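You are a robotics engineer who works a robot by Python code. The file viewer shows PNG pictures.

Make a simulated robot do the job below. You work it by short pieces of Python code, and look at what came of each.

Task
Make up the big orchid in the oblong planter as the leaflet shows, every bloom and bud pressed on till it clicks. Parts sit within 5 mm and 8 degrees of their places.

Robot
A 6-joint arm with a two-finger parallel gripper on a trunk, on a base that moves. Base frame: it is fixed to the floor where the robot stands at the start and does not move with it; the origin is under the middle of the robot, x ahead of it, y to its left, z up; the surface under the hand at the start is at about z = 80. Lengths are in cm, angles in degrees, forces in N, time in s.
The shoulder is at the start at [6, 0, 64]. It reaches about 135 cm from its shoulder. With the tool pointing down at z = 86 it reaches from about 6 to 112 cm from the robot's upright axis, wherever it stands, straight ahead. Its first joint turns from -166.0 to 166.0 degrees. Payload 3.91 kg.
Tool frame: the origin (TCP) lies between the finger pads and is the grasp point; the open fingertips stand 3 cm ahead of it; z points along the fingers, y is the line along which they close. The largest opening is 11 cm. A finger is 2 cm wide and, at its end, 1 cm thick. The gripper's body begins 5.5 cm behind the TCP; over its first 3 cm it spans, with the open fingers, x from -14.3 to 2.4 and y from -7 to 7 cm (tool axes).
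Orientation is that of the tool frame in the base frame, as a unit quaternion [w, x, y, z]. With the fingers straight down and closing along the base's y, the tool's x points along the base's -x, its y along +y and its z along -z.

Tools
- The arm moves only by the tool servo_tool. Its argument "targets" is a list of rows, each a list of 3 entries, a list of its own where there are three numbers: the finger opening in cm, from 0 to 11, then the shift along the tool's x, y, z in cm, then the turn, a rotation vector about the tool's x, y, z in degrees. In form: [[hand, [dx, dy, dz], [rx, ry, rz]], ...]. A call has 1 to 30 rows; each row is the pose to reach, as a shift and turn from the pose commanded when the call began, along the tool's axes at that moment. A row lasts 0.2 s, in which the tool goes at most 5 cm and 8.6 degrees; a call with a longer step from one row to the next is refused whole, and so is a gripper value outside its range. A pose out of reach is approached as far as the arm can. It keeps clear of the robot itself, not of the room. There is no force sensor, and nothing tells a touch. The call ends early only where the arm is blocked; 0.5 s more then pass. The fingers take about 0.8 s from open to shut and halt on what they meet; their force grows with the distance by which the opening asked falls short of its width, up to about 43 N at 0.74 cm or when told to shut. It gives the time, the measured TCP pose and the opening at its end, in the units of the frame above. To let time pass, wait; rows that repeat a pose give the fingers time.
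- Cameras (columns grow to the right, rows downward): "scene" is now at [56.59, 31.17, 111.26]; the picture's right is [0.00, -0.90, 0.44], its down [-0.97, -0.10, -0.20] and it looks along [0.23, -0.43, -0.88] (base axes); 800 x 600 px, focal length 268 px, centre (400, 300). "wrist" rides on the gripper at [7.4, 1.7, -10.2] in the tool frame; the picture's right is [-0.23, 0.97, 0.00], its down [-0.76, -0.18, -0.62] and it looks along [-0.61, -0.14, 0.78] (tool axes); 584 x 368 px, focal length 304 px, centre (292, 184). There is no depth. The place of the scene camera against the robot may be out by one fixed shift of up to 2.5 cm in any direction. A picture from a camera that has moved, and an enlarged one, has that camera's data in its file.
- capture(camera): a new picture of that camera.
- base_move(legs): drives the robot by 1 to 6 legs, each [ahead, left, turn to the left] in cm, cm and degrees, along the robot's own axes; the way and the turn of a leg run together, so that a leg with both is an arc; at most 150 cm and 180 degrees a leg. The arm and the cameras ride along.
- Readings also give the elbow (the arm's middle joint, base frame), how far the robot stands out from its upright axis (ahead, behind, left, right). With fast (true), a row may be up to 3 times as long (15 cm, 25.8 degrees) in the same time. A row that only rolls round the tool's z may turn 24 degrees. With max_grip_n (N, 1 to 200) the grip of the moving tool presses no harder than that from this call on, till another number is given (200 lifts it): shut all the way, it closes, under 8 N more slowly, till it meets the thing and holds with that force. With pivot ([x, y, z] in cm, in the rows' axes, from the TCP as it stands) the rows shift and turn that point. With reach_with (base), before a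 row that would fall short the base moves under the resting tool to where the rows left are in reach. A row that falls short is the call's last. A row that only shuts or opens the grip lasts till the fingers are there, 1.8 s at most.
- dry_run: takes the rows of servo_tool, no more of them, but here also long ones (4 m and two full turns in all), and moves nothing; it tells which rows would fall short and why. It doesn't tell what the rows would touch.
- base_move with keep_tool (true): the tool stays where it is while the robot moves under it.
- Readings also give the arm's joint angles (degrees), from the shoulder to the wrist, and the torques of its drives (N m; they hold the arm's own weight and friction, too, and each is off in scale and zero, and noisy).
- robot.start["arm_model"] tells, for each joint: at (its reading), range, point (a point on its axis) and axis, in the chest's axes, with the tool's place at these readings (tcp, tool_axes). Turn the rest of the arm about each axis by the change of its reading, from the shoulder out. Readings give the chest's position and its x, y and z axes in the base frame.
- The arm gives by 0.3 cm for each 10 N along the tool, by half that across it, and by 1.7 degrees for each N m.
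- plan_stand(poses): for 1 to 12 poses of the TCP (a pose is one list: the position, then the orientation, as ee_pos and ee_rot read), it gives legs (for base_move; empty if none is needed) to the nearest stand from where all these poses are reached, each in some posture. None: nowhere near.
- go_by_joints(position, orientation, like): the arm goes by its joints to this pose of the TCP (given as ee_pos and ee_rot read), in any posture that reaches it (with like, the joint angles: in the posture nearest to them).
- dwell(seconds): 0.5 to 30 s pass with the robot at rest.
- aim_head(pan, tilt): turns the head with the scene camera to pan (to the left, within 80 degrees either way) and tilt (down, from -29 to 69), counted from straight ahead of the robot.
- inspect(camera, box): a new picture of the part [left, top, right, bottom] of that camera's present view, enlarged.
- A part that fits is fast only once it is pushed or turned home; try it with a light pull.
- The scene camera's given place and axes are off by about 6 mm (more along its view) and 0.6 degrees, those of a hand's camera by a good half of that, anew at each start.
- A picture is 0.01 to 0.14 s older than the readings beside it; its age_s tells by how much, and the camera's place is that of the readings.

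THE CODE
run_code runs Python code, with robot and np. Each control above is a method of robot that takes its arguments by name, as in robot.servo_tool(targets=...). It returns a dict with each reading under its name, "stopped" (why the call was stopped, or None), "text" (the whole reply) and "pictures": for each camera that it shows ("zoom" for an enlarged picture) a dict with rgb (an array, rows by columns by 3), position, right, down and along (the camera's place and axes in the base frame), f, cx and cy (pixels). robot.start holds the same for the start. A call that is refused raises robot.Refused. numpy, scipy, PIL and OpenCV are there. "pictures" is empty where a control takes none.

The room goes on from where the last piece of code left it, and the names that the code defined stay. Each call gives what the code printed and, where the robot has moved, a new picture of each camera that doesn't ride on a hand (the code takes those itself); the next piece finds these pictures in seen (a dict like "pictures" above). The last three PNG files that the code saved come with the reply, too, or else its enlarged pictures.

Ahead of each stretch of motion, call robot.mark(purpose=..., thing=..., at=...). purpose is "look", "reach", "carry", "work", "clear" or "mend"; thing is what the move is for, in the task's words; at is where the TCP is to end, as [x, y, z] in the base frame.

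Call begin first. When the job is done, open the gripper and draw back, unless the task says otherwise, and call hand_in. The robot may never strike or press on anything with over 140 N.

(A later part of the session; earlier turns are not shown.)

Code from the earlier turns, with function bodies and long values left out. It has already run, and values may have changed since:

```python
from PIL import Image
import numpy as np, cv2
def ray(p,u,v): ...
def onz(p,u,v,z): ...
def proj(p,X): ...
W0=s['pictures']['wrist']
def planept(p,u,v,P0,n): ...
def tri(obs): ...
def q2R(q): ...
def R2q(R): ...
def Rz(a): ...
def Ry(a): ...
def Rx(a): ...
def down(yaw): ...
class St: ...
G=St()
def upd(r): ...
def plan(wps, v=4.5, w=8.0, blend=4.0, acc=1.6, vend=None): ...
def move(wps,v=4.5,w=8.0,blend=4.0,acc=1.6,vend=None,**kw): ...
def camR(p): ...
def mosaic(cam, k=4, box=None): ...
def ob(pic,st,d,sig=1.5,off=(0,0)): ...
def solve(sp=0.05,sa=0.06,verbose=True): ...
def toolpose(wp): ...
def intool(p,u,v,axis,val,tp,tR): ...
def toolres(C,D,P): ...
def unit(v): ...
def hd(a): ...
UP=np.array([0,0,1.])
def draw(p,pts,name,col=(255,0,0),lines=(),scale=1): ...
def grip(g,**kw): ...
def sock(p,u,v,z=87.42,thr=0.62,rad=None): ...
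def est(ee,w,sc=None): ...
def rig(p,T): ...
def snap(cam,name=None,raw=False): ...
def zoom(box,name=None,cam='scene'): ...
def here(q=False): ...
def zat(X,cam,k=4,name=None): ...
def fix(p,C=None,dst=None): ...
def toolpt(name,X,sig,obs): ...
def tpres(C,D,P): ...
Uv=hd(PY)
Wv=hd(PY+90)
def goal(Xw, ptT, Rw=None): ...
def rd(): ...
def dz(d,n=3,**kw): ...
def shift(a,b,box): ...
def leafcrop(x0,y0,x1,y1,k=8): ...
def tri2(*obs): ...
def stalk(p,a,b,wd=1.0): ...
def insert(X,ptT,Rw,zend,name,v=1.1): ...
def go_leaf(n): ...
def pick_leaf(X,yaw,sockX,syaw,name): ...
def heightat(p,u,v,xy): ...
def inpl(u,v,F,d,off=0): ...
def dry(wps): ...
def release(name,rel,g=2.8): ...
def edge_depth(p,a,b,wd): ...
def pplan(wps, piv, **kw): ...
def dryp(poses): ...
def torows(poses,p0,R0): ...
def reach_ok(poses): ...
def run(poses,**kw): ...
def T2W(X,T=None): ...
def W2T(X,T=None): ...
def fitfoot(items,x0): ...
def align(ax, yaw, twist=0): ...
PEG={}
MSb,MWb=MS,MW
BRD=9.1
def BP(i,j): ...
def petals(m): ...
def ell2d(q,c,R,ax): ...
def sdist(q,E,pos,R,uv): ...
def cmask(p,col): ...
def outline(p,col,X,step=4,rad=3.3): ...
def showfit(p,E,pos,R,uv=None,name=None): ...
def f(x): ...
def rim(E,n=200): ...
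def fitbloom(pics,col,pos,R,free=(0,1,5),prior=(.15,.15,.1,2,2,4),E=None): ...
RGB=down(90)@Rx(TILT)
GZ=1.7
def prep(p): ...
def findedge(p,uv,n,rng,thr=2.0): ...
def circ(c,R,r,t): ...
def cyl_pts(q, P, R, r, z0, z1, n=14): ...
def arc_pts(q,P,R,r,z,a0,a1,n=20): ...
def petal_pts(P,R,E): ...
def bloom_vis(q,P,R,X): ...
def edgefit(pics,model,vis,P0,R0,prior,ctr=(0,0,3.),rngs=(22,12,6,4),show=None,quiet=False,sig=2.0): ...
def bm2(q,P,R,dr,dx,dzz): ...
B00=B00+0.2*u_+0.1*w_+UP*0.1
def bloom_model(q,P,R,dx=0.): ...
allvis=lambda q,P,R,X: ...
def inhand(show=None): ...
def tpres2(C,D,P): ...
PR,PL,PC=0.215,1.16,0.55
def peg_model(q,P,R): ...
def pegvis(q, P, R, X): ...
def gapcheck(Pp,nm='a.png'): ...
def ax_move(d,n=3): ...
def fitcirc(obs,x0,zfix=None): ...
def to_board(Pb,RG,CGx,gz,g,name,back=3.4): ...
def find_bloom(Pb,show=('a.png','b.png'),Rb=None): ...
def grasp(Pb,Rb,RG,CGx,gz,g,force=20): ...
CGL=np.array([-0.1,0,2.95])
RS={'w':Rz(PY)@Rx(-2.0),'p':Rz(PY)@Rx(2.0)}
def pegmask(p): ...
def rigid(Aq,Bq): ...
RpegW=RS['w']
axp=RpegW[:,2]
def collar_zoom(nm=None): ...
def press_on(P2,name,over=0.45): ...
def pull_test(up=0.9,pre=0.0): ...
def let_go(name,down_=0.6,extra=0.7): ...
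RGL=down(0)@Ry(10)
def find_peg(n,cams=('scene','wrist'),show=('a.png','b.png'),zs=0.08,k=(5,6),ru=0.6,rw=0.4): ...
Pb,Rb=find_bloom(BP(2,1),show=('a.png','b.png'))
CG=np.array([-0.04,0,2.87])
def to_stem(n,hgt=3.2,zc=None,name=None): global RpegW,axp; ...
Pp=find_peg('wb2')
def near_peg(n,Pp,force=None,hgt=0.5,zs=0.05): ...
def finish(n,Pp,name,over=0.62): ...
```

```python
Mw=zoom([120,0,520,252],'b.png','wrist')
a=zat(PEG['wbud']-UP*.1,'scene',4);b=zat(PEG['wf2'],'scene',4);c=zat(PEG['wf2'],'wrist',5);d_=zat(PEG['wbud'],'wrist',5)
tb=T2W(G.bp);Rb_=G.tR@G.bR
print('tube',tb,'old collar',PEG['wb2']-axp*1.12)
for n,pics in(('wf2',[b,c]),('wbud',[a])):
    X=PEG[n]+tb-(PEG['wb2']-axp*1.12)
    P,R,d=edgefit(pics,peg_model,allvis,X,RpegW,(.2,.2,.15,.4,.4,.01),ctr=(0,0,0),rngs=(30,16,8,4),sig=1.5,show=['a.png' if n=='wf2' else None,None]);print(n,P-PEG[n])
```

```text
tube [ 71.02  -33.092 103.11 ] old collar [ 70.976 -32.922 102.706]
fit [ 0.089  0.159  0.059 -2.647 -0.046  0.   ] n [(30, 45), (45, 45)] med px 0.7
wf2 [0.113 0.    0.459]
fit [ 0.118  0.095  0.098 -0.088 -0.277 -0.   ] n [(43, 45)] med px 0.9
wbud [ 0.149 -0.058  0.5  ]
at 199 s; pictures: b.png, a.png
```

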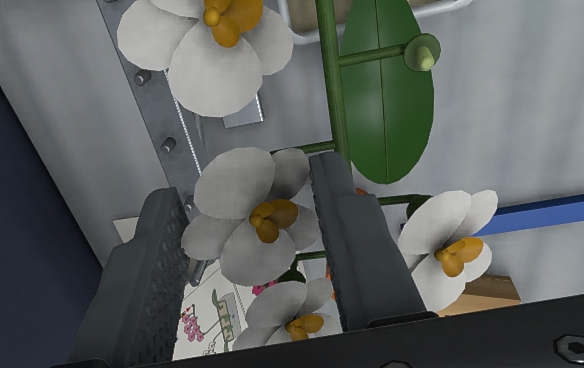

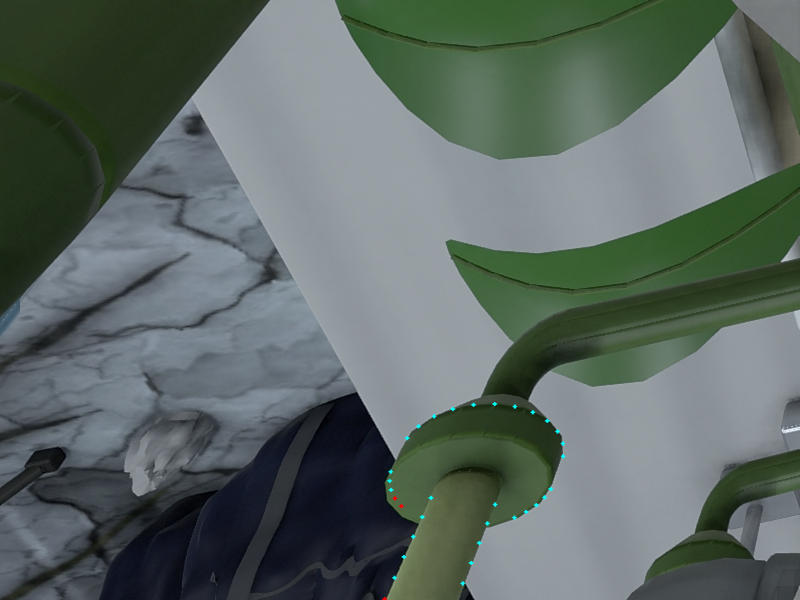

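```python
print([onz(fix(MWb),1700+u,v,81.6) for u,v in[(100,742),(150,785),(135,818)]],onz(fix(W0),515,-5,81.6))
let_go('white bloom')
def grasp(Pb,Rb,RG,CGx,gz,g,force=25):
    yaw=np.degrees(np.arctan2(Rb[1,0],Rb[0,0]));Rw=Rz(yaw)@RG
    C=Pb+Rz(yaw)@CGx
    G.e=np.array([G.e[0],(G.e[1]+0.08)/2,(G.e[2]+0.55*2)/3])
    p,R=goal(C,np.array([0,0,gz]),Rw)
    move([(p-Rw[:,2]*2.2,R,g),(p,None,g)],v=1.6,w=6,blend=0.6)
    grip(0,max_grip_n=force);here(True)
    G.bp,G.bR=W2T(Pb),G.tR.T@Rz(yaw);print('grip centre in tool',W2T(C),'gap',G.last['finger_gap'])
B00=B00+[-0.04,0.06,0.1]
to_board(BP(1,2),RGB,CG,GZ,4.7,'white bloom')
Pb,Rb=find_bloom(BP(1,2),show=(None,'b.png'));print(Pb-BP(1,2))
```

```text
[array([42.741, 54.926, 81.6  ]), array([40.617, 57.118, 81.6  ]), array([40.787, 58.663, 81.6  ])] [45.452 59.164 81.6  ]
t 200.0 pos [ 70.7  -33.07 107.41] err [-0.098  0.131  0.53 ] rot err [ 0.035 -0.099 -0.367] gap 4.18
t 200.7 pos [ 70.86 -33.11 107.16] err [0.062 0.088 0.18 ] rot err [ 0.181  0.079 -0.28 ] gap 4.9
24 every row is in reach
t 206.7 pos [55.84 46.09 88.87] err [0.351 0.322 0.427] rot err [ 0.005  0.237 -0.062] gap 4.81
station 73 tool [55.817 46.049 88.877] off cmd [0.328 0.28  0.435] rot [ 0.055  0.192 -0.202]
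fit [ 0.032  0.063  0.004 -0.193 -0.062  0.087  0.066] n [(122, 125), (88, 88)] med px 0.5
[0.026 0.058 0.004]
at 207 s; pictures: scene, b.png
```

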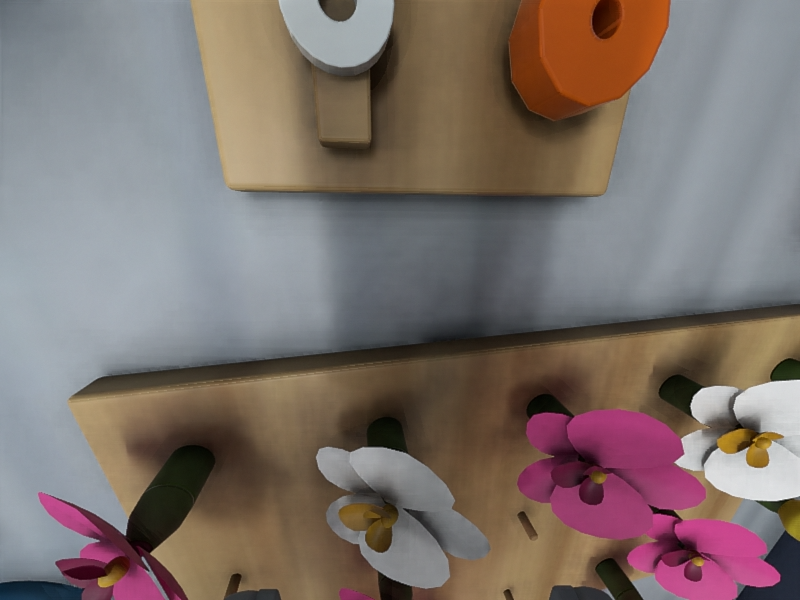

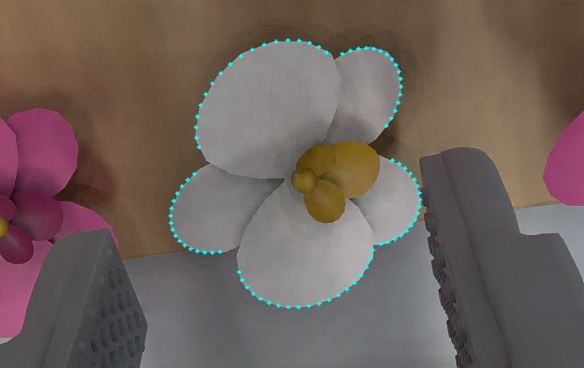

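```python
print(tri2((G.S,607,18),(MWb,329.5*4,213.5*4)),tri2((G.S,339,2),(MWb,366*4,205.5*4)))
```

```text
(array([59.179, 57.443, 82.562]), [0.11, 0.11]) (array([54.034, 56.852, 82.073]), [0.06, 0.06])
at 207 s; pictures: none, as the robot has not moved
```

```python
grasp(Pb,Rb,RGB,CG,GZ,4.7)
PEG['wf1']=np.array([66.5,-42.03,101.2])
to_stem('wf1',hgt=3.0,name='white bloom')
inhand()
Pp=find_peg('wf1',zs=0.15)
```

```text
t 207.8 pos [55.78 45.79 85.86] err [0.11  0.051 0.674] rot err [ 0.225  0.111 -0.092] gap 4.76
t 208.9 pos [55.75 45.86 85.81] err [0.08  0.121 0.624] rot err [0.05  0.097 0.055] gap 4.02
grip centre in tool [-0.021 -0.244  1.795] gap 4.02
27 every row is in reach
t 215.4 pos [ 66.07 -41.96 108.72] err [ 0.082 -0.023  0.227] rot err [ 0.108 -0.055 -0.341] gap 4.02
station 75 tool [ 66.082 -42.093 108.715] off cmd [ 0.094 -0.156  0.222] rot [ 0.178  0.041 -0.295]
fit [-0.325  0.067  0.033 -0.43  -6.849 -0.133  0.075] n [(47, 135), (84, 88)] med px 0.5
tube in tool [-0.066  0.169  4.581] world tilt/yaw [-2.064 -6.826 -0.331]
coarse 11.97 [-0.05   0.025  0.1  ]
fit [ 0.006  0.012  0.028 -0.315  0.197 -0.   ] n [(44, 45), (45, 45)] med px 0.5
peg [ 66.452 -41.997 101.327] moved [-0.048  0.033  0.127] rel tube [-0.242  0.205 -2.84 ]
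at 215 s; pictures: scene, a.png, b.png
```

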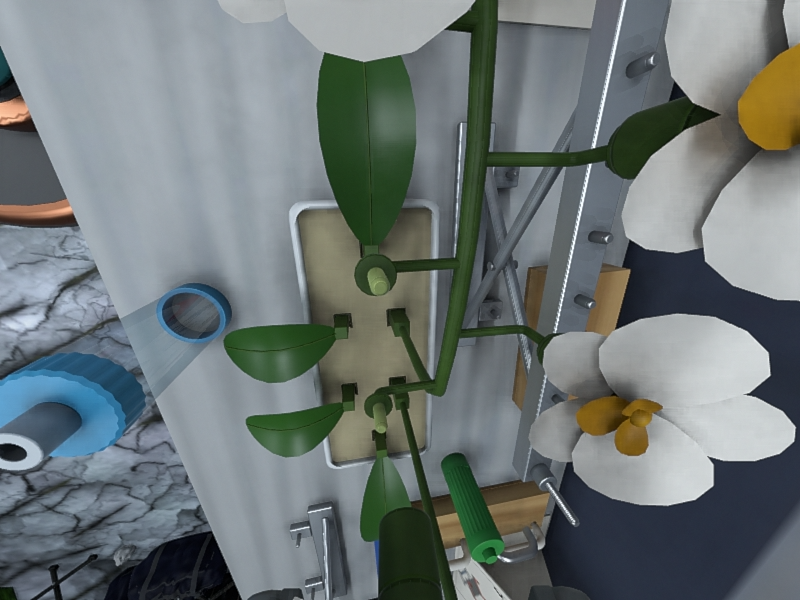

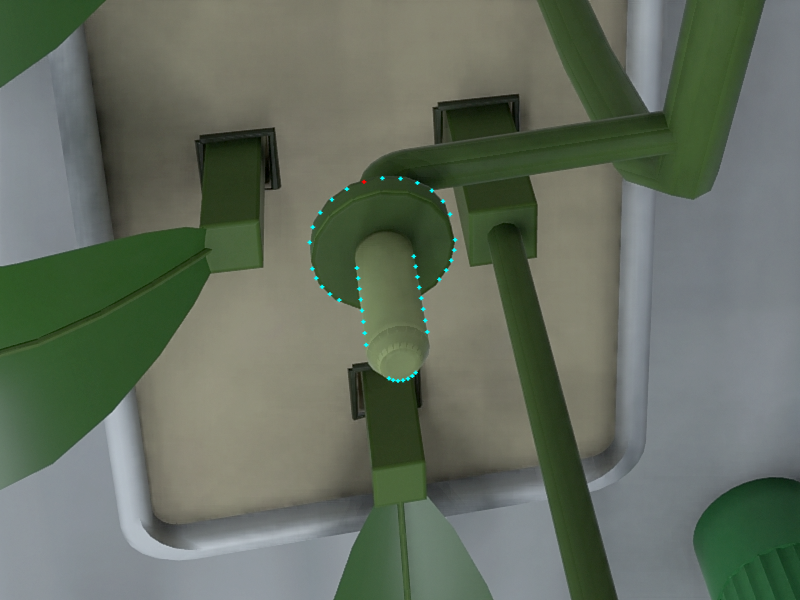

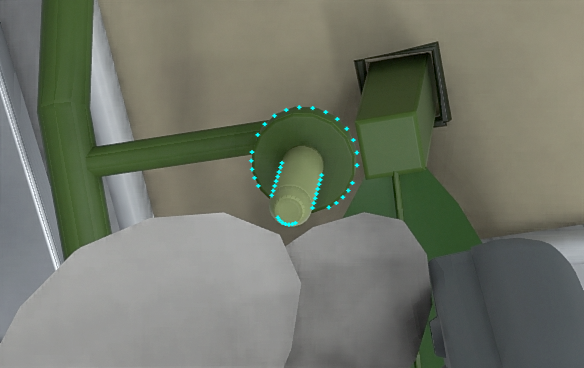

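```python
def finish(n,Pp,name,over=0.62,force=None):
    P2=near_peg(n,Pp,force)
    rel=RpegW.T@(P2-T2W(G.bp));tilt=np.degrees(np.arccos(min(1,(G.tR@G.bR)[:,2]@axp)))
    if np.hypot(rel[0],rel[1])<0.25 and -0.85<rel[2]<-0.15 and tilt<2.5:
        press_on(P2,name,over);G.Sp=G.S;pull_test(over+0.33)
    else: print('NOT PRESSED',rel,tilt)
    return P2
P2=finish('wf1',Pp,'white bloom',force=32)
```

```text
t 216.5 pos [ 66.17 -41.74 106.36] err [-0.105  0.052  0.171] rot err [-0.154  0.243 -0.122] gap 4.02
station 76 tool [ 66.229 -41.669 106.45 ] off cmd [-0.046  0.122  0.261] rot [-0.108  0.218 -0.013]
fit [ 0.01   0.001 -0.001 -0.037  0.164  0.078  0.067] n [(48, 135), (83, 88)] med px 0.5
tube in tool [-0.066  0.167  4.583] world tilt/yaw [-2.063  0.369  0.38 ]
coarse 5.33 [-0.075  0.225  0.1  ]
fit [ 0.017 -0.053 -0.045 -0.078  0.028  0.   ] n [(38, 38)] med px 0.5
peg [ 66.373 -41.835 101.384] moved [-0.079  0.162  0.057] rel tube [ 0.061 -0.105 -0.485]
t 218.4 pos [ 66.33 -41.85 104.71] err [-0.027  0.108  0.741] rot err [0.089 0.181 0.047] gap 3.99
press: give 0.44  elbow torque change 6.6 rot [0.068 0.177 0.007] lat [-0.011  0.03 ]
fit [ 0.003  0.003  0.003  0.302 -0.259  0.192  0.062] n [(48, 135), (83, 88)] med px 0.5
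tube in tool [-0.084  0.151  4.581] world tilt/yaw [-1.591  0.051  0.596]
t 219.5 pos [ 66.47 -41.88 105.26] err [0.117 0.048 0.342] rot err [-0.068  0.168 -0.119] gap 3.99
pull: give 0.09  elbow torque change -0.8
at 219 s; pictures: scene, b.png, a.png
```

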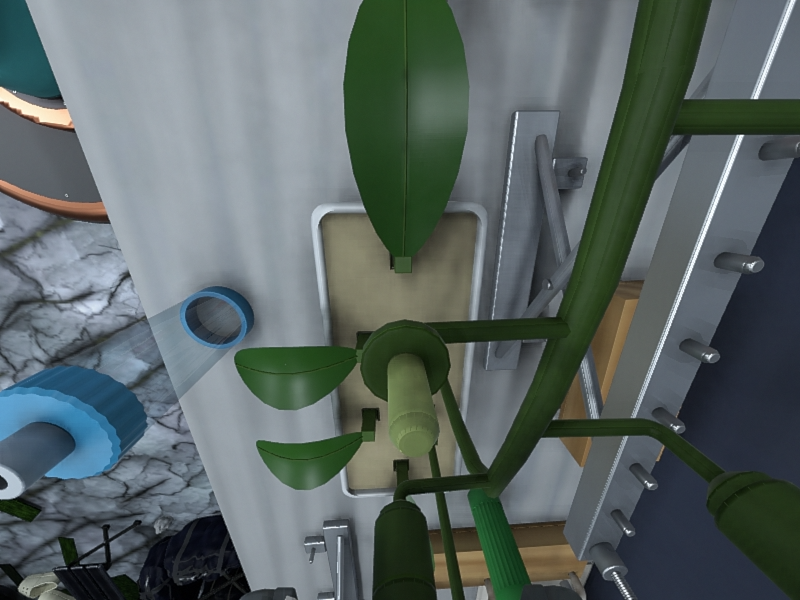

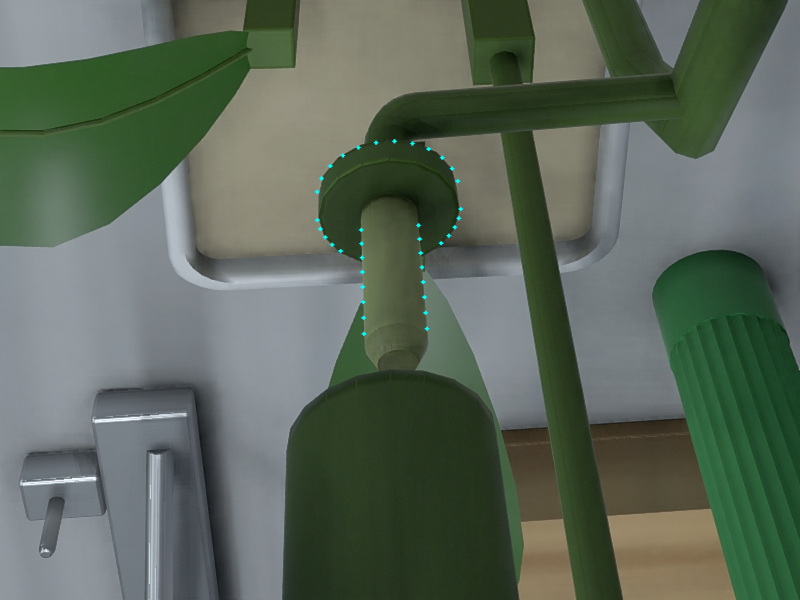

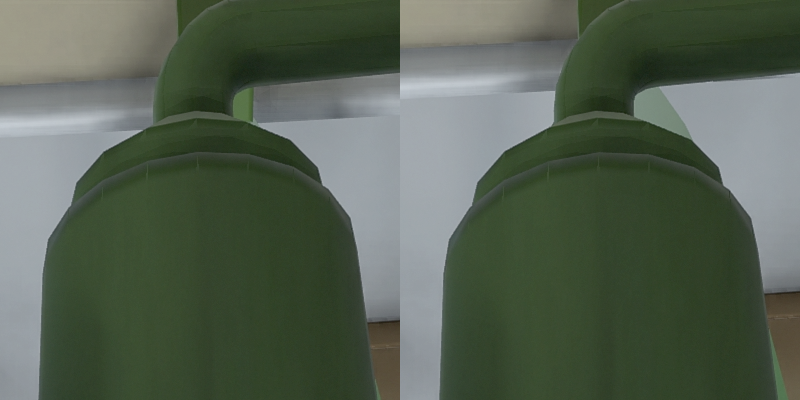

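```python
let_go('white bloom')
def grasp(Pb,Rb,RG,CGx,gz,g,force=25):
    yaw=np.degrees(np.arctan2(Rb[1,0],Rb[0,0]));Rw=Rz(yaw)@RG
    C=Pb+Rz(yaw)@CGx
    G.e=np.array([G.e[0]*0.6,(G.e[1]+0.08)/2,(G.e[2]+0.55*2)/3])
    p,R=goal(C,np.array([0,0,gz]),Rw)
    move([(p-Rw[:,2]*2.2,R,g),(p,None,g)],v=1.6,w=6,blend=0.6)
    here(True);c=W2T(C);print('before closing',c)
    d=G.tR@np.array([c[0]*0.5,c[1]*0.8 if abs(c[1])>0.07 else 0,0])
    if np.linalg.norm(d)>0.06: run([(G.p+d,G.R,g-0.1),(G.p+d,G.R,0)],max_grip_n=force)
    if G.g>0 or G.last['finger_gap']>g-0.35: grip(0,max_grip_n=force)
    here(True)
    G.bp,G.bR=W2T(Pb),G.tR.T@Rz(yaw);print('grip centre in tool',W2T(C),'gap',G.last['finger_gap'])
to_board(BP(3,2),RGB,CG,GZ,4.7,'white bloom')
Pb,Rb=find_bloom(BP(3,2),show=(None,'b.png'));print(Pb-BP(3,2))
```

```text
t 220.3 pos [ 66.44 -41.9  104.73] err [0.084 0.047 0.411] rot err [ 0.015  0.091 -0.029] gap 3.99
t 220.8 pos [ 66.44 -41.9  104.76] err [0.085 0.044 0.341] rot err [0.014 0.094 0.046] gap 4.69
27 every row is in reach
t 227.4 pos [67.82 47.89 88.87] err [0.088 0.16  0.427] rot err [ 0.091  0.163 -0.055] gap 4.69
station 79 tool [67.784 47.877 88.961] off cmd [0.052 0.147 0.518] rot [ 0.091  0.25  -0.089]
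fit [ 0.018 -0.007  0.006 -0.23  -0.061 -0.001  0.065] n [(119, 121), (88, 88)] med px 0.5
[ 0.024 -0.016  0.006]
at 227 s; pictures: scene, b.png
```

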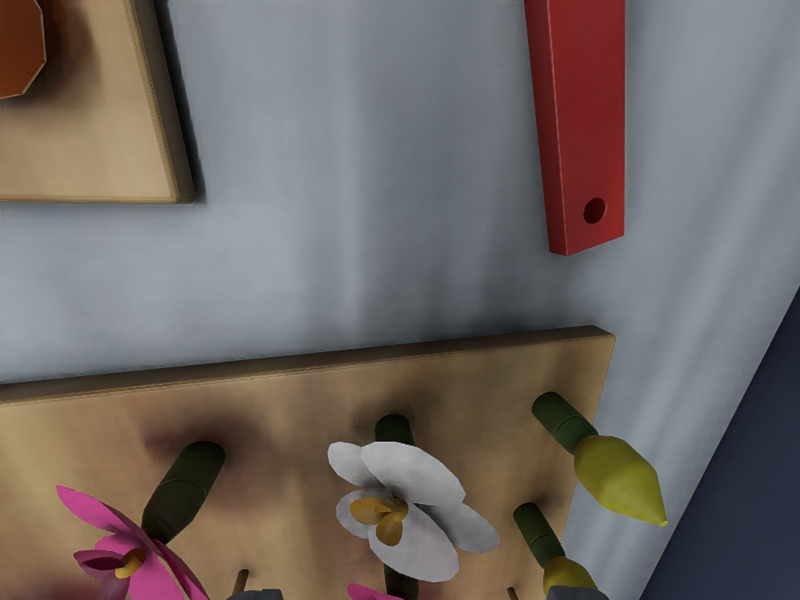

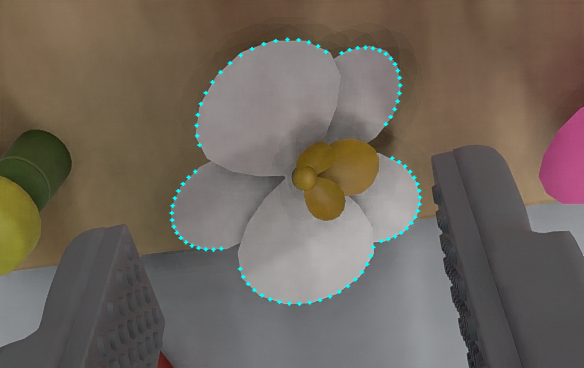

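```python
Bud_s=zat(BP(4,2)+UP*2.5,'scene',3);Bud_w=zat(BP(4,2)+UP*2.5,'wrist',3)
grasp(Pb,Rb,RGB,CG,GZ,4.7)
PEG['wf2']=PEG['wf2']+[0.03,0.08,0.14]
to_stem('wf2',hgt=3.0,name='white bloom')
inhand()
Pp=find_peg('wf2')
```

```text
t 228.5 pos [68.33 47.72 85.78] err [0.122 0.026 0.62 ] rot err [ 0.201  0.084 -0.059] gap 4.69
before closing [-0.111  0.107  1.729]
t 229.5 pos [68.14 47.85 85.78] err [0.024 0.114 0.635] rot err [ 0.114  0.158 -0.066] gap 4.12
grip centre in tool [ 0.051 -0.069  1.769] gap 4.12
26 every row is in reach
t 236.0 pos [ 65.41 -36.17 110.68] err [ 0.035 -0.027  0.558] rot err [0.073 0.2   0.024] gap 4.12
station 82 tool [ 65.376 -36.107 110.594] off cmd [0.001 0.036 0.471] rot [0.127 0.084 0.073]
fit [-0.125  0.113  0.051 -0.045 -2.028 -0.411  0.063] n [(46, 135), (87, 88)] med px 0.5
tube in tool [-0.058  0.404  4.546] world tilt/yaw [-1.708 -1.967 -0.308]
coarse 10.57 [ 0.05  -0.025  0.1  ]
fit [ 0.001  0.006 -0.045 -1.148  0.021 -0.   ] n [(39, 45), (45, 45)] med px 0.6
peg [ 65.778 -36.342 102.883] moved [ 0.053 -0.014  0.054] rel tube [-0.023 -0.112 -3.169]
at 236 s; pictures: scene, a.png, b.png
```

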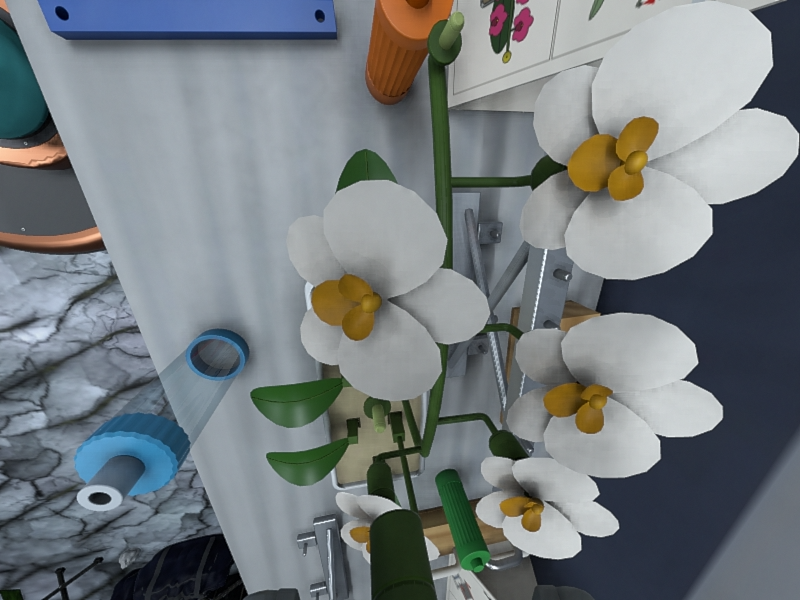

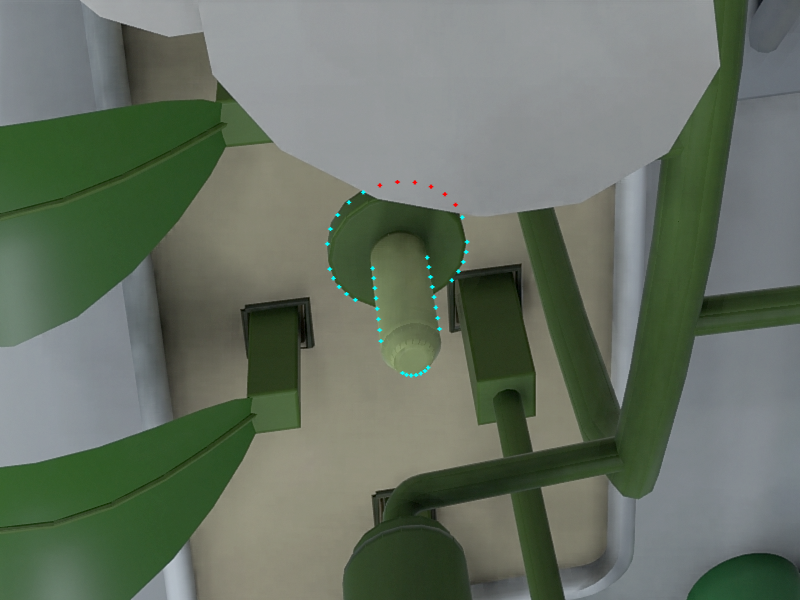

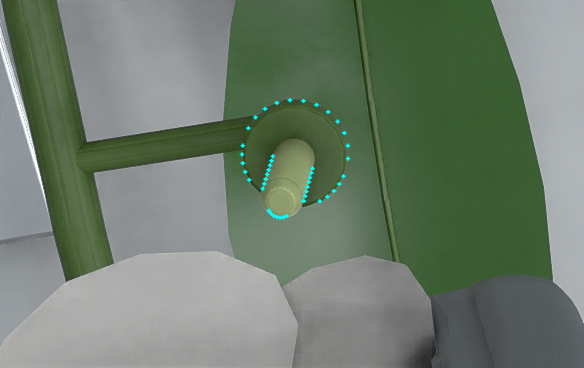

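```python
P2=near_peg('wf2',Pp,force=30)
print('by readings',RpegW.T@(Pp-T2W(G.bp)))
```

```text
t 237.2 pos [ 65.43 -36.19 107.93] err [-0.1    0.125  0.461] rot err [ 0.208 -0.05  -0.205] gap 4.12
station 83 tool [ 65.457 -36.238 107.9  ] off cmd [-0.073  0.077  0.431] rot [ 0.31   0.04  -0.252]
fit [-0.001 -0.002 -0.     0.222 -0.137 -0.093  0.059] n [(35, 136), (78, 88)] med px 0.6
tube in tool [-0.067  0.398  4.547] world tilt/yaw [-1.404 -0.2   -0.412]
coarse 0.41 [-0.15 -0.25  0.1 ]
fit [ 0.02   0.    -0.    -0.     0.004  0.   ] n [(2, 37)] med px 0.5
peg [ 65.68  -36.606 102.983] moved [-0.099 -0.264  0.1  ] rel tube [-0.072 -0.326 -0.37 ]
by readings [ 0.058 -0.073 -0.462]
at 237 s; pictures: scene, b.png
```

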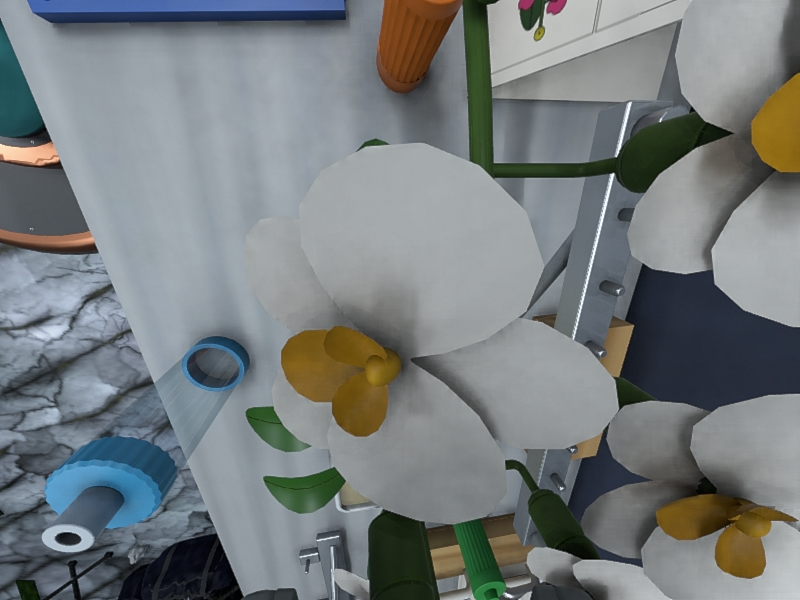

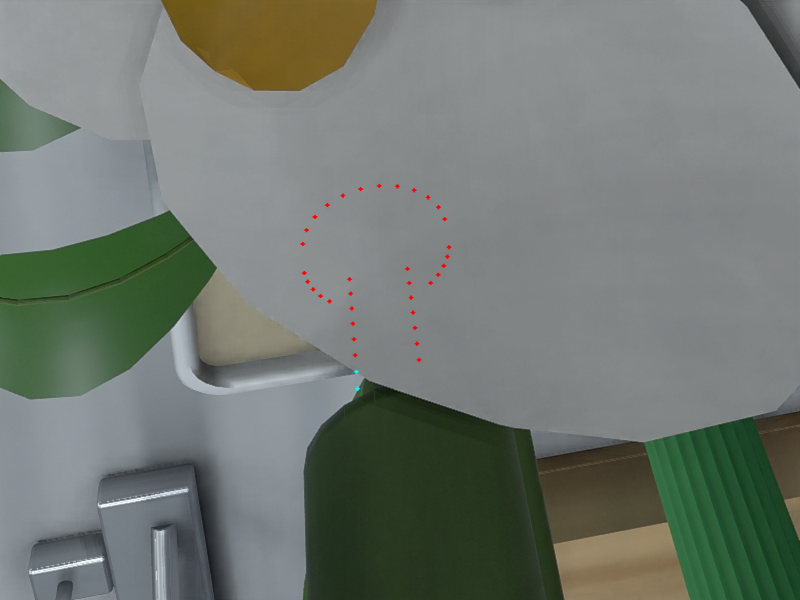

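```python
press_on(Pp,'white bloom',0.62);Sp=G.S;Wp=G.W
print('tube vs collar',RpegW.T@(T2W(G.bp)-(Pp-1.12*axp)))
pull_test(0.95)
print(shift(Sp,G.S,(560,400,760,590)),shift(Sp,G.S,(560,60,760,260)))
Image.fromarray(np.hstack([Sp['rgb'][:,300:],G.S['rgb'][:,300:]])).save('a.png')
```

```text
t 238.9 pos [ 65.51 -36.21 106.18] err [-0.095  0.239  0.91 ] rot err [ 0.278  0.042 -0.125] gap 4.12
press: give 0.47  elbow torque change 7.2 rot [ 0.24   0.006 -0.263] lat [-0.111  0.193]
fit [ 0.046 -0.006  0.008 -0.103 -0.082 -0.107  0.011] n [(0, 134), (81, 86)] med px 0.5
tube in tool [-0.055  0.347  4.546] world tilt/yaw [-1.581 -0.309 -0.53 ]
tube vs collar [ 0.029  0.088 -0.14 ]
t 240.1 pos [ 65.52 -36.5  106.48] err [-0.081 -0.081  0.26 ] rot err [ 0.365  0.126 -0.281] gap 4.12
pull: give -0.21  elbow torque change -1.2
(2, 6, 0.98) (-9, 0, 0.95)
at 240 s; pictures: scene, a.png
```

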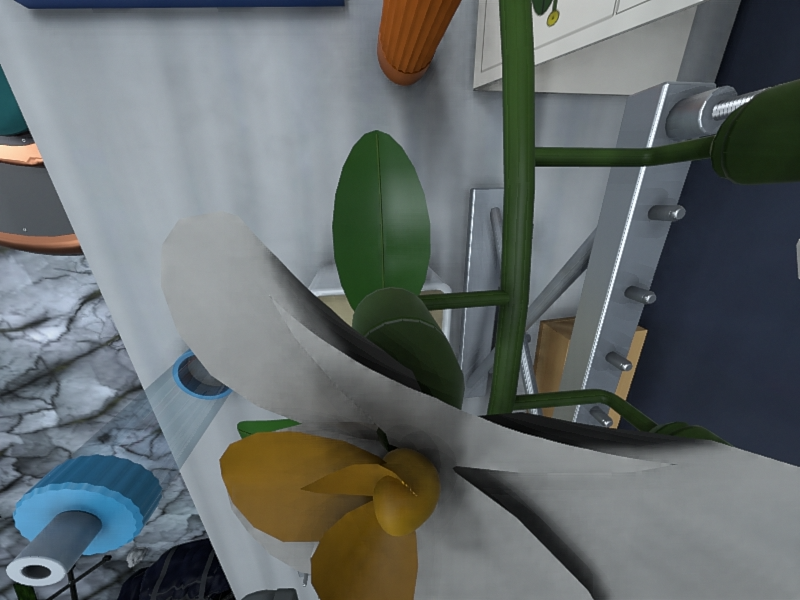

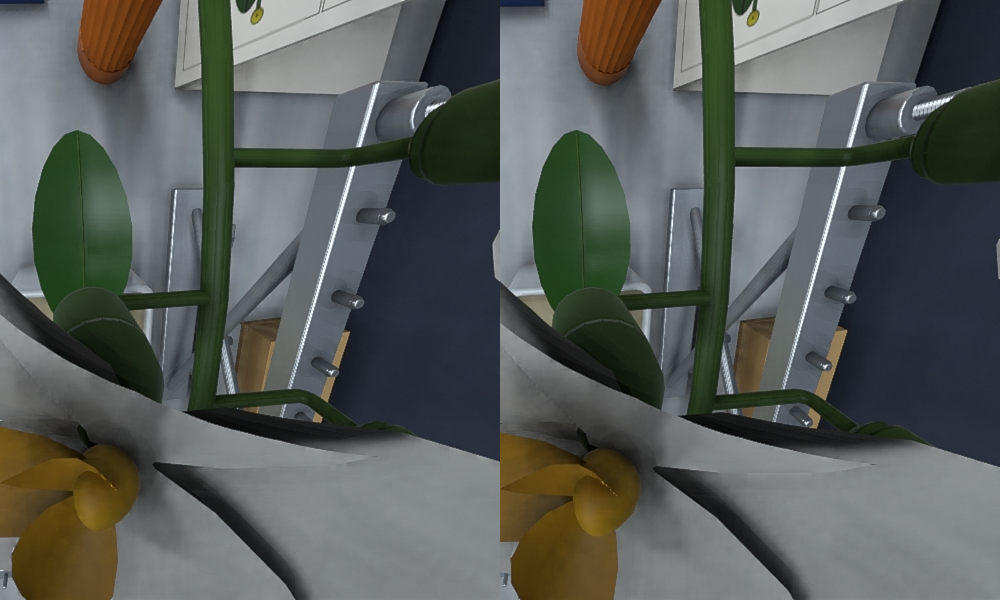

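```python
let_go('white bloom',0.55)
for n,a,l,z in[('pf1',2.1,-2.8,107.8),('pb1',4.9,2.8,109.45),('pf2',7.7,-2.8,109.35),('pb2',10.5,2.8,110.3),('pf3',13.3,-2.8,109.4),('pb3',16.1,2.8,109.6),('pbud',20.1,0,107.35)]:
    PEG[n]=np.r_[(np.array([70.27,-50.72,0])-a*Wv+l*Uv)[:2],z]
to_board(BP(0,2),RGL,CGL,2.2,5.5,'pink bloom')
Pb,Rb=find_bloom(BP(0,2),show=(None,'b.png'));print(Pb-BP(0,2))
```

```text
t 240.7 pos [ 65.47 -36.35 106.3 ] err [-0.133  0.087  0.63 ] rot err [ 0.365  0.126 -0.281] gap 4.12
t 241.3 pos [ 65.55 -36.47 106.18] err [-0.053 -0.036  0.41 ] rot err [-0.033  0.019 -0.309] gap 4.84
25 every row is in reach
t 247.5 pos [51.17 45.3  89.51] err [0.028 0.228 0.495] rot err [ 0.207  0.145 -0.023] gap 5.46
station 86 tool [51.141 45.215 89.562] off cmd [-0.001  0.143  0.547] rot [ 0.225  0.19  -0.01 ]
fit [ 0.034  0.035  0.025 -0.112  1.017 -0.206  0.012] n [(88, 109), (87, 87)] med px 0.5
[-0.023  0.026  0.025]
at 248 s; pictures: scene, b.png
```

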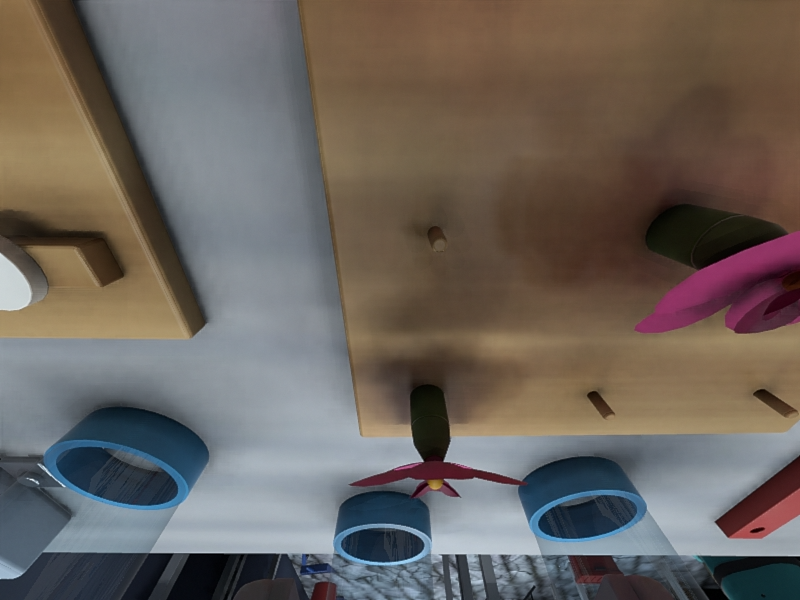

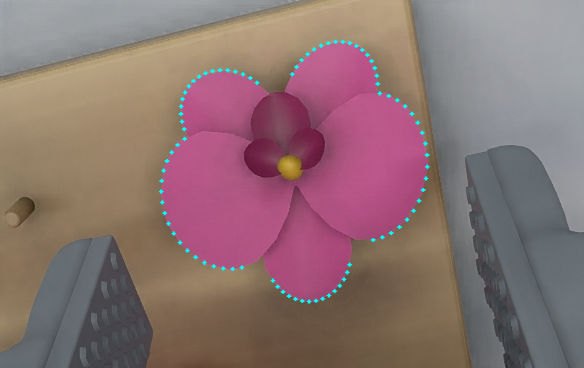

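```python
grasp(Pb,Rb,RGL,CGL,2.1,5.4,force=22)
to_stem('pf1',hgt=2.6,zc=117,name='pink bloom')
inhand(['c.png',None])
Pp=find_peg('pf1',zs=0.1,show=('a.png',None))
```

```text
t 248.6 pos [50.45 45.09 86.08] err [0.031 0.2   0.436] rot err [ 0.013 -0.156  0.218] gap 5.46
before closing [ 0.048 -0.083  2.067]
t 249.8 pos [50.41 44.92 86.02] err [0.004 0.1   0.371] rot err [ 0.109 -0.035  0.094] gap 4.78
grip centre in tool [0.046 0.041 2.006] gap 4.78
29 every row is in reach
t 256.9 pos [ 68.14 -53.36 115.35] err [-0.03   0.094  0.337] rot err [0.175 0.266 0.034] gap 4.78
station 89 tool [ 68.178 -53.384 115.375] off cmd [0.008 0.07  0.362] rot [0.22  0.221 0.063]
fit [ 0.014 -0.043 -0.032  0.451  0.066  0.504  0.026] n [(48, 145), (87, 87)] med px 0.5
tube in tool [-0.574  0.031  4.925] world tilt/yaw [2.696 0.25  0.564]
coarse 4.61 [ 0.025 -0.25   0.   ]
fit [-0.024  0.003 -0.032 -0.404  0.162 -0.   ] n [(45, 45), (11, 11)] med px 0.5
peg [ 67.778 -53.39  107.768] moved [ 0.031 -0.244 -0.032] rel tube [-0.102 -0.257 -2.654]
at 257 s; pictures: scene, c.png, a.png
```

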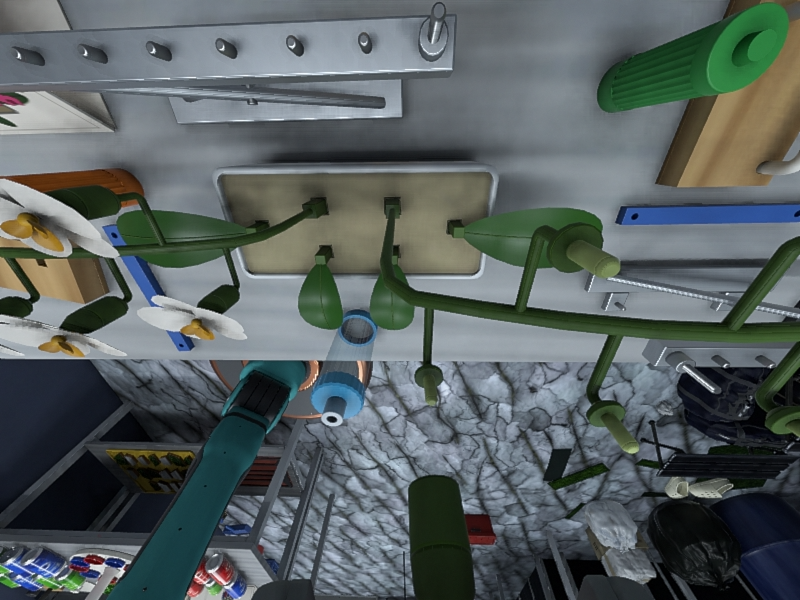

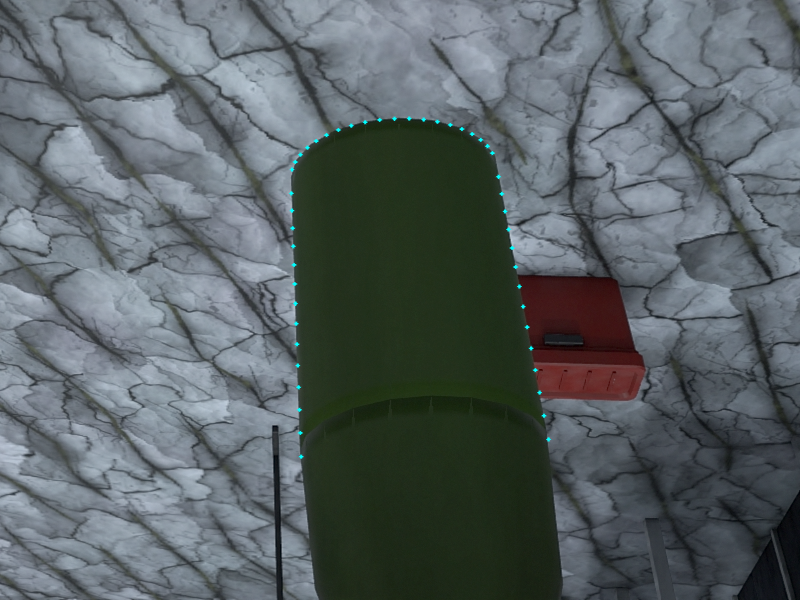

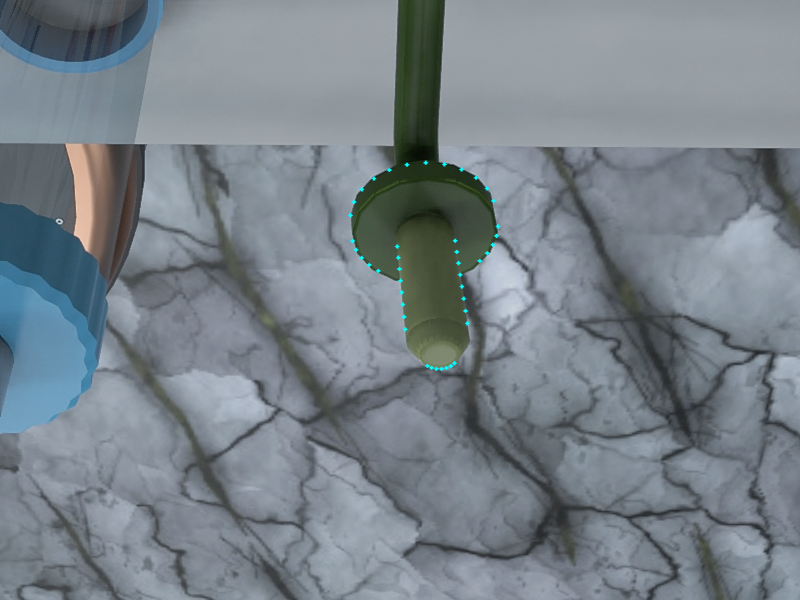

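```python
for n in PEG:
    if n[0]=='p': PEG[n]=PEG[n]-0.24*Wv
P2=finish('pf1',Pp,'pink bloom')
```

```text
t 258.0 pos [ 68.03 -53.52 113.13] err [-0.032  0.072  0.275] rot err [ 0.262 -0.022  0.184] gap 4.78
station 90 tool [ 68.012 -53.561 113.119] off cmd [-0.05   0.031  0.264] rot [0.287 0.028 0.145]
fit [ 0.001 -0.001  0.002  0.068 -0.031 -0.084  0.025] n [(48, 145), (86, 87)] med px 0.5
tube in tool [-0.576  0.034  4.922] world tilt/yaw [ 2.109 -0.226  0.001]
coarse 4.76 [ 0.1  -0.15  0.1 ]
fit [-0.092 -0.004 -0.115 -0.832  3.355  0.   ] n [(45, 45)] med px 0.2
peg [ 67.804 -53.538 107.753] moved [ 0.026 -0.148 -0.015] rel tube [ 0.05  -0.122 -0.415]
t 259.6 pos [ 68.01 -53.65 111.65] err [-0.107 -0.017  0.953] rot err [ 0.262 -0.022  0.184] gap 4.78
press: give 0.64  elbow torque change 7.8 rot [0.21  0.079 0.088] lat [-0.079 -0.03 ]
fit [ 0.01  -0.002 -0.005  0.005  0.353  0.059  0.02 ] n [(48, 145), (86, 87)] med px 0.5
tube in tool [-0.569  0.032  4.929] world tilt/yaw [2.044 0.184 0.009]
t 260.7 pos [ 68.05 -53.65 111.97] err [-0.071  0.016  0.323] rot err [0.25  0.216 0.192] gap 4.78
pull: give 0.10  elbow torque change -0.7
at 261 s; pictures: scene, b.png, a.png
```

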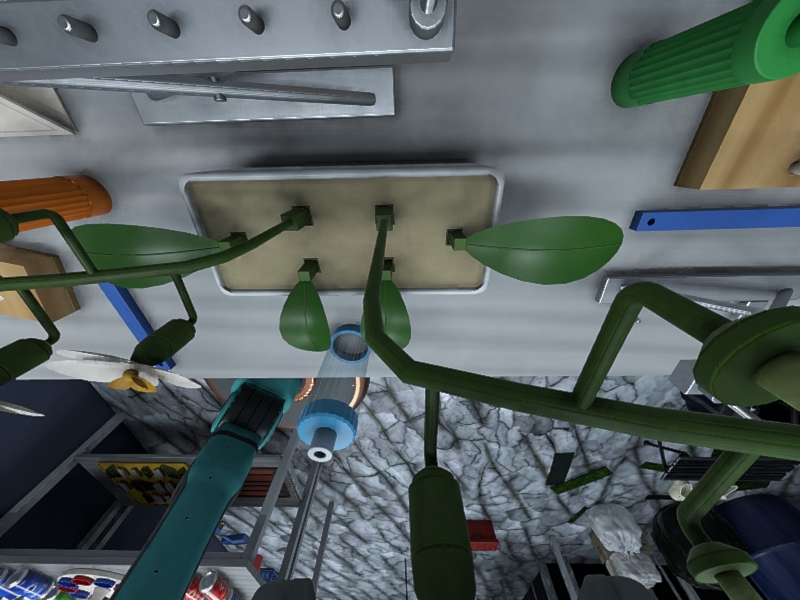

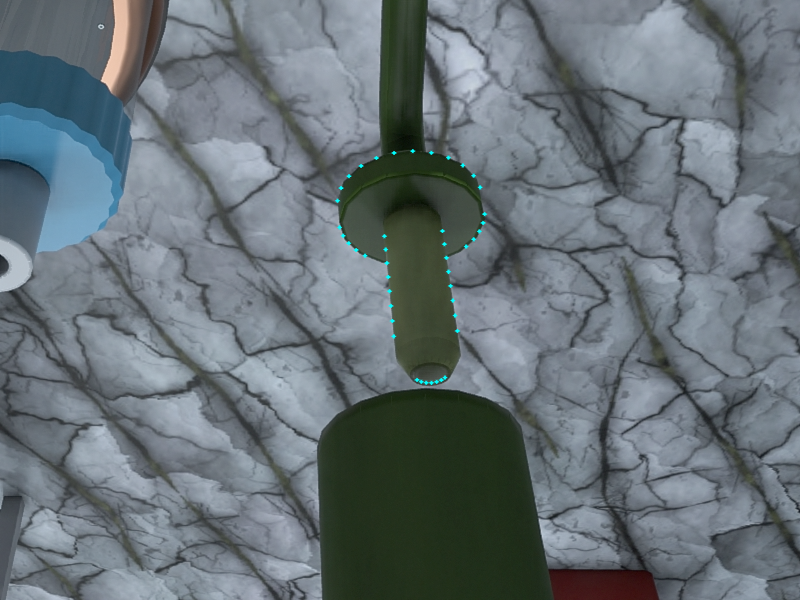

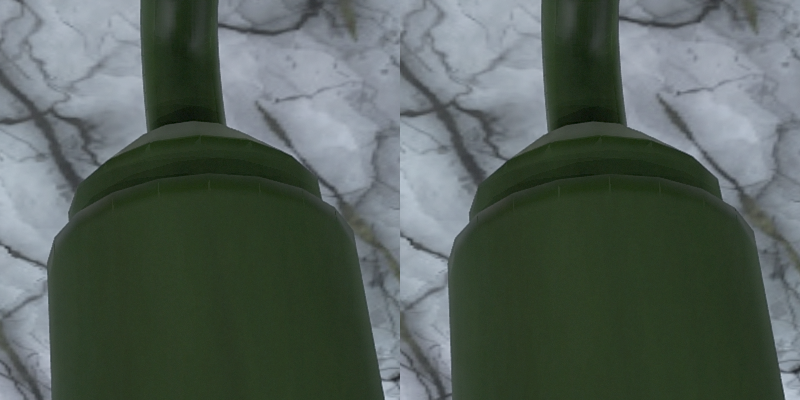

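```python
def peg_model(q,P,R):
    parts=[cyl_pts(q,P,R,PR,-PL+0.15,-0.25,8),arc_pts(q,P,R,PC,-PL,95,135,5),arc_pts(q,P,R,PC,-PL,225,265,5),arc_pts(q,P,R,PC,-PL-0.16,-80,80,12),arc_pts(q,P,R,0.12,0,130,230,7)]
    return np.vstack([a for a,b in parts]),np.vstack([b for a,b in parts])
let_go('pink bloom',0.5)
def to_board(Pb,RG,CGx,gz,g,name,back=3.4):
    Rw=Rz(BRD)@RG;tgt=Pb+Rz(BRD)@CGx-Rw[:,2]*gz;pre=tgt-Rw[:,2]*back-np.array([0.05,0.15,0.45])
    pa=G.p.copy();zt=G.R[:,2].copy()
    robot.mark(purpose='reach',thing=name,at=list(tgt))
    zc=max(pa[2]+5.5,112.5)
    wp=[(pa-zt*3.5,None,None),(np.r_[(pa-zt*5)[:2],zc],None,None)]
    if pa[1]<-48: wp+=[(np.r_[65,-45,zc],None,None)]
    wp+=[(np.r_[64,-14,112.5],None,None),(np.r_[pre[:2]+[1.5,-6],103],Rw,g),(pre-Rw[:,2]*6,None,None),(pre,None,None)]
    ps=plan(wp,blend=2.5)
    if reach_ok(ps): run(ps);here()
    else: raise RuntimeError('reach')
to_board(BP(1,0),RGB,CG,GZ,4.8,'pink bloom')
Pb,Rb=find_bloom(BP(1,0),show=(None,'b.png'));print(Pb-BP(1,0))
```

```text
t 261.5 pos [ 68.03 -53.65 111.64] err [-0.089 -0.002  0.493] rot err [0.256 0.092 0.185] gap 4.78
t 262.1 pos [ 68.27 -53.6  111.5 ] err [0.151 0.052 0.253] rot err [0.348 0.337 0.069] gap 5.5
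28 every row is in reach
t 269.0 pos [57.32 33.47 89.15] err [0.02  0.095 0.557] rot err [ 0.038 -0.091 -0.138] gap 4.89
station 93 tool [57.255 33.354 89.184] off cmd [-0.045 -0.02   0.592] rot [ 0.018 -0.15  -0.149]
fit [ 0.005  0.071  0.024 -0.194 -0.101  0.014  0.064] n [(113, 114), (88, 88)] med px 0.5
[0.    0.061 0.024]
at 269 s; pictures: scene, b.png
```

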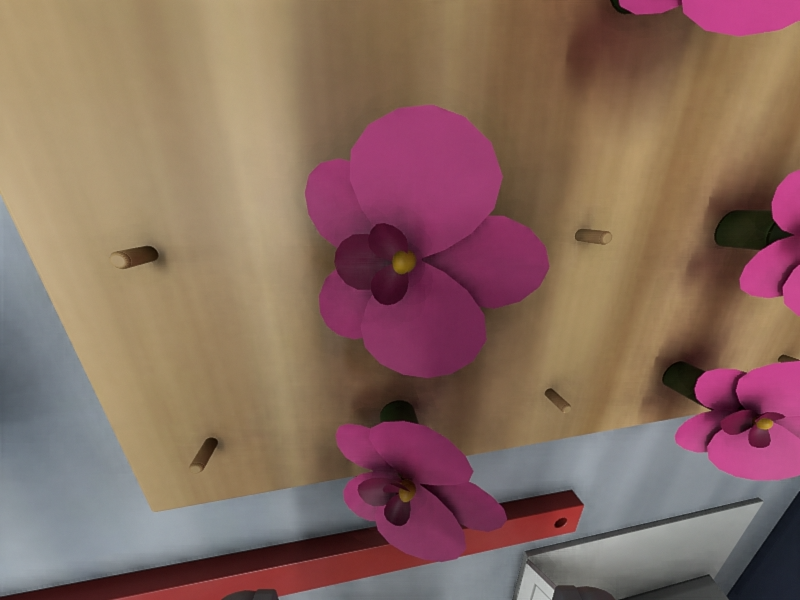

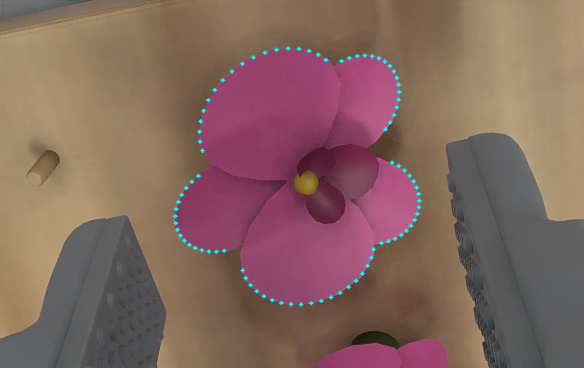

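```python
grasp(Pb,Rb,RGB,CG,GZ,4.75)
to_stem('pb3',hgt=3.0,zc=118.8,name='pink bloom')
inhand()
Pp=find_peg('pb3',zs=0.12,ru=0.9);print(G.last['joint angles'])
```

```text
t 270.3 pos [57.97 33.72 85.78] err [0.01  0.071 0.625] rot err [-0.105 -0.255 -0.315] gap 4.82
before closing [0.038 0.051 1.702]
t 271.2 pos [57.97 33.71 85.71] err [0.01  0.061 0.555] rot err [ 0.357 -0.048 -0.199] gap 4.18
grip centre in tool [0.009 0.035 1.723] gap 4.18
29 every row is in reach
t 278.4 pos [ 74.79 -66.95 117.39] err [-0.083 -0.003  0.521] rot err [0.054 0.103 0.009] gap 4.18
station 96 tool [ 74.89  -66.874 117.422] off cmd [0.017 0.073 0.553] rot [0.162 0.052 0.019]
fit [-0.014 -0.078  0.028  0.326 -0.647 -0.876  0.066] n [(44, 136), (88, 88)] med px 0.5
tube in tool [0.088 0.465 4.532] world tilt/yaw [ 2.494 -0.598 -0.869]
coarse 11.89 [-0.1  0.   0.1]
fit [ 0.01   0.004 -0.034 -1.395 -0.03   0.   ] n [(44, 45), (45, 45)] med px 0.6
peg [ 74.95  -66.603 109.666] moved [-0.09  -0.006  0.066] rel tube [-0.227  0.037 -3.215]
[39.2, 26.8, 0.0, 43.0, 9.2, 104.6, -133.1]
at 278 s; pictures: scene, a.png, b.png
```

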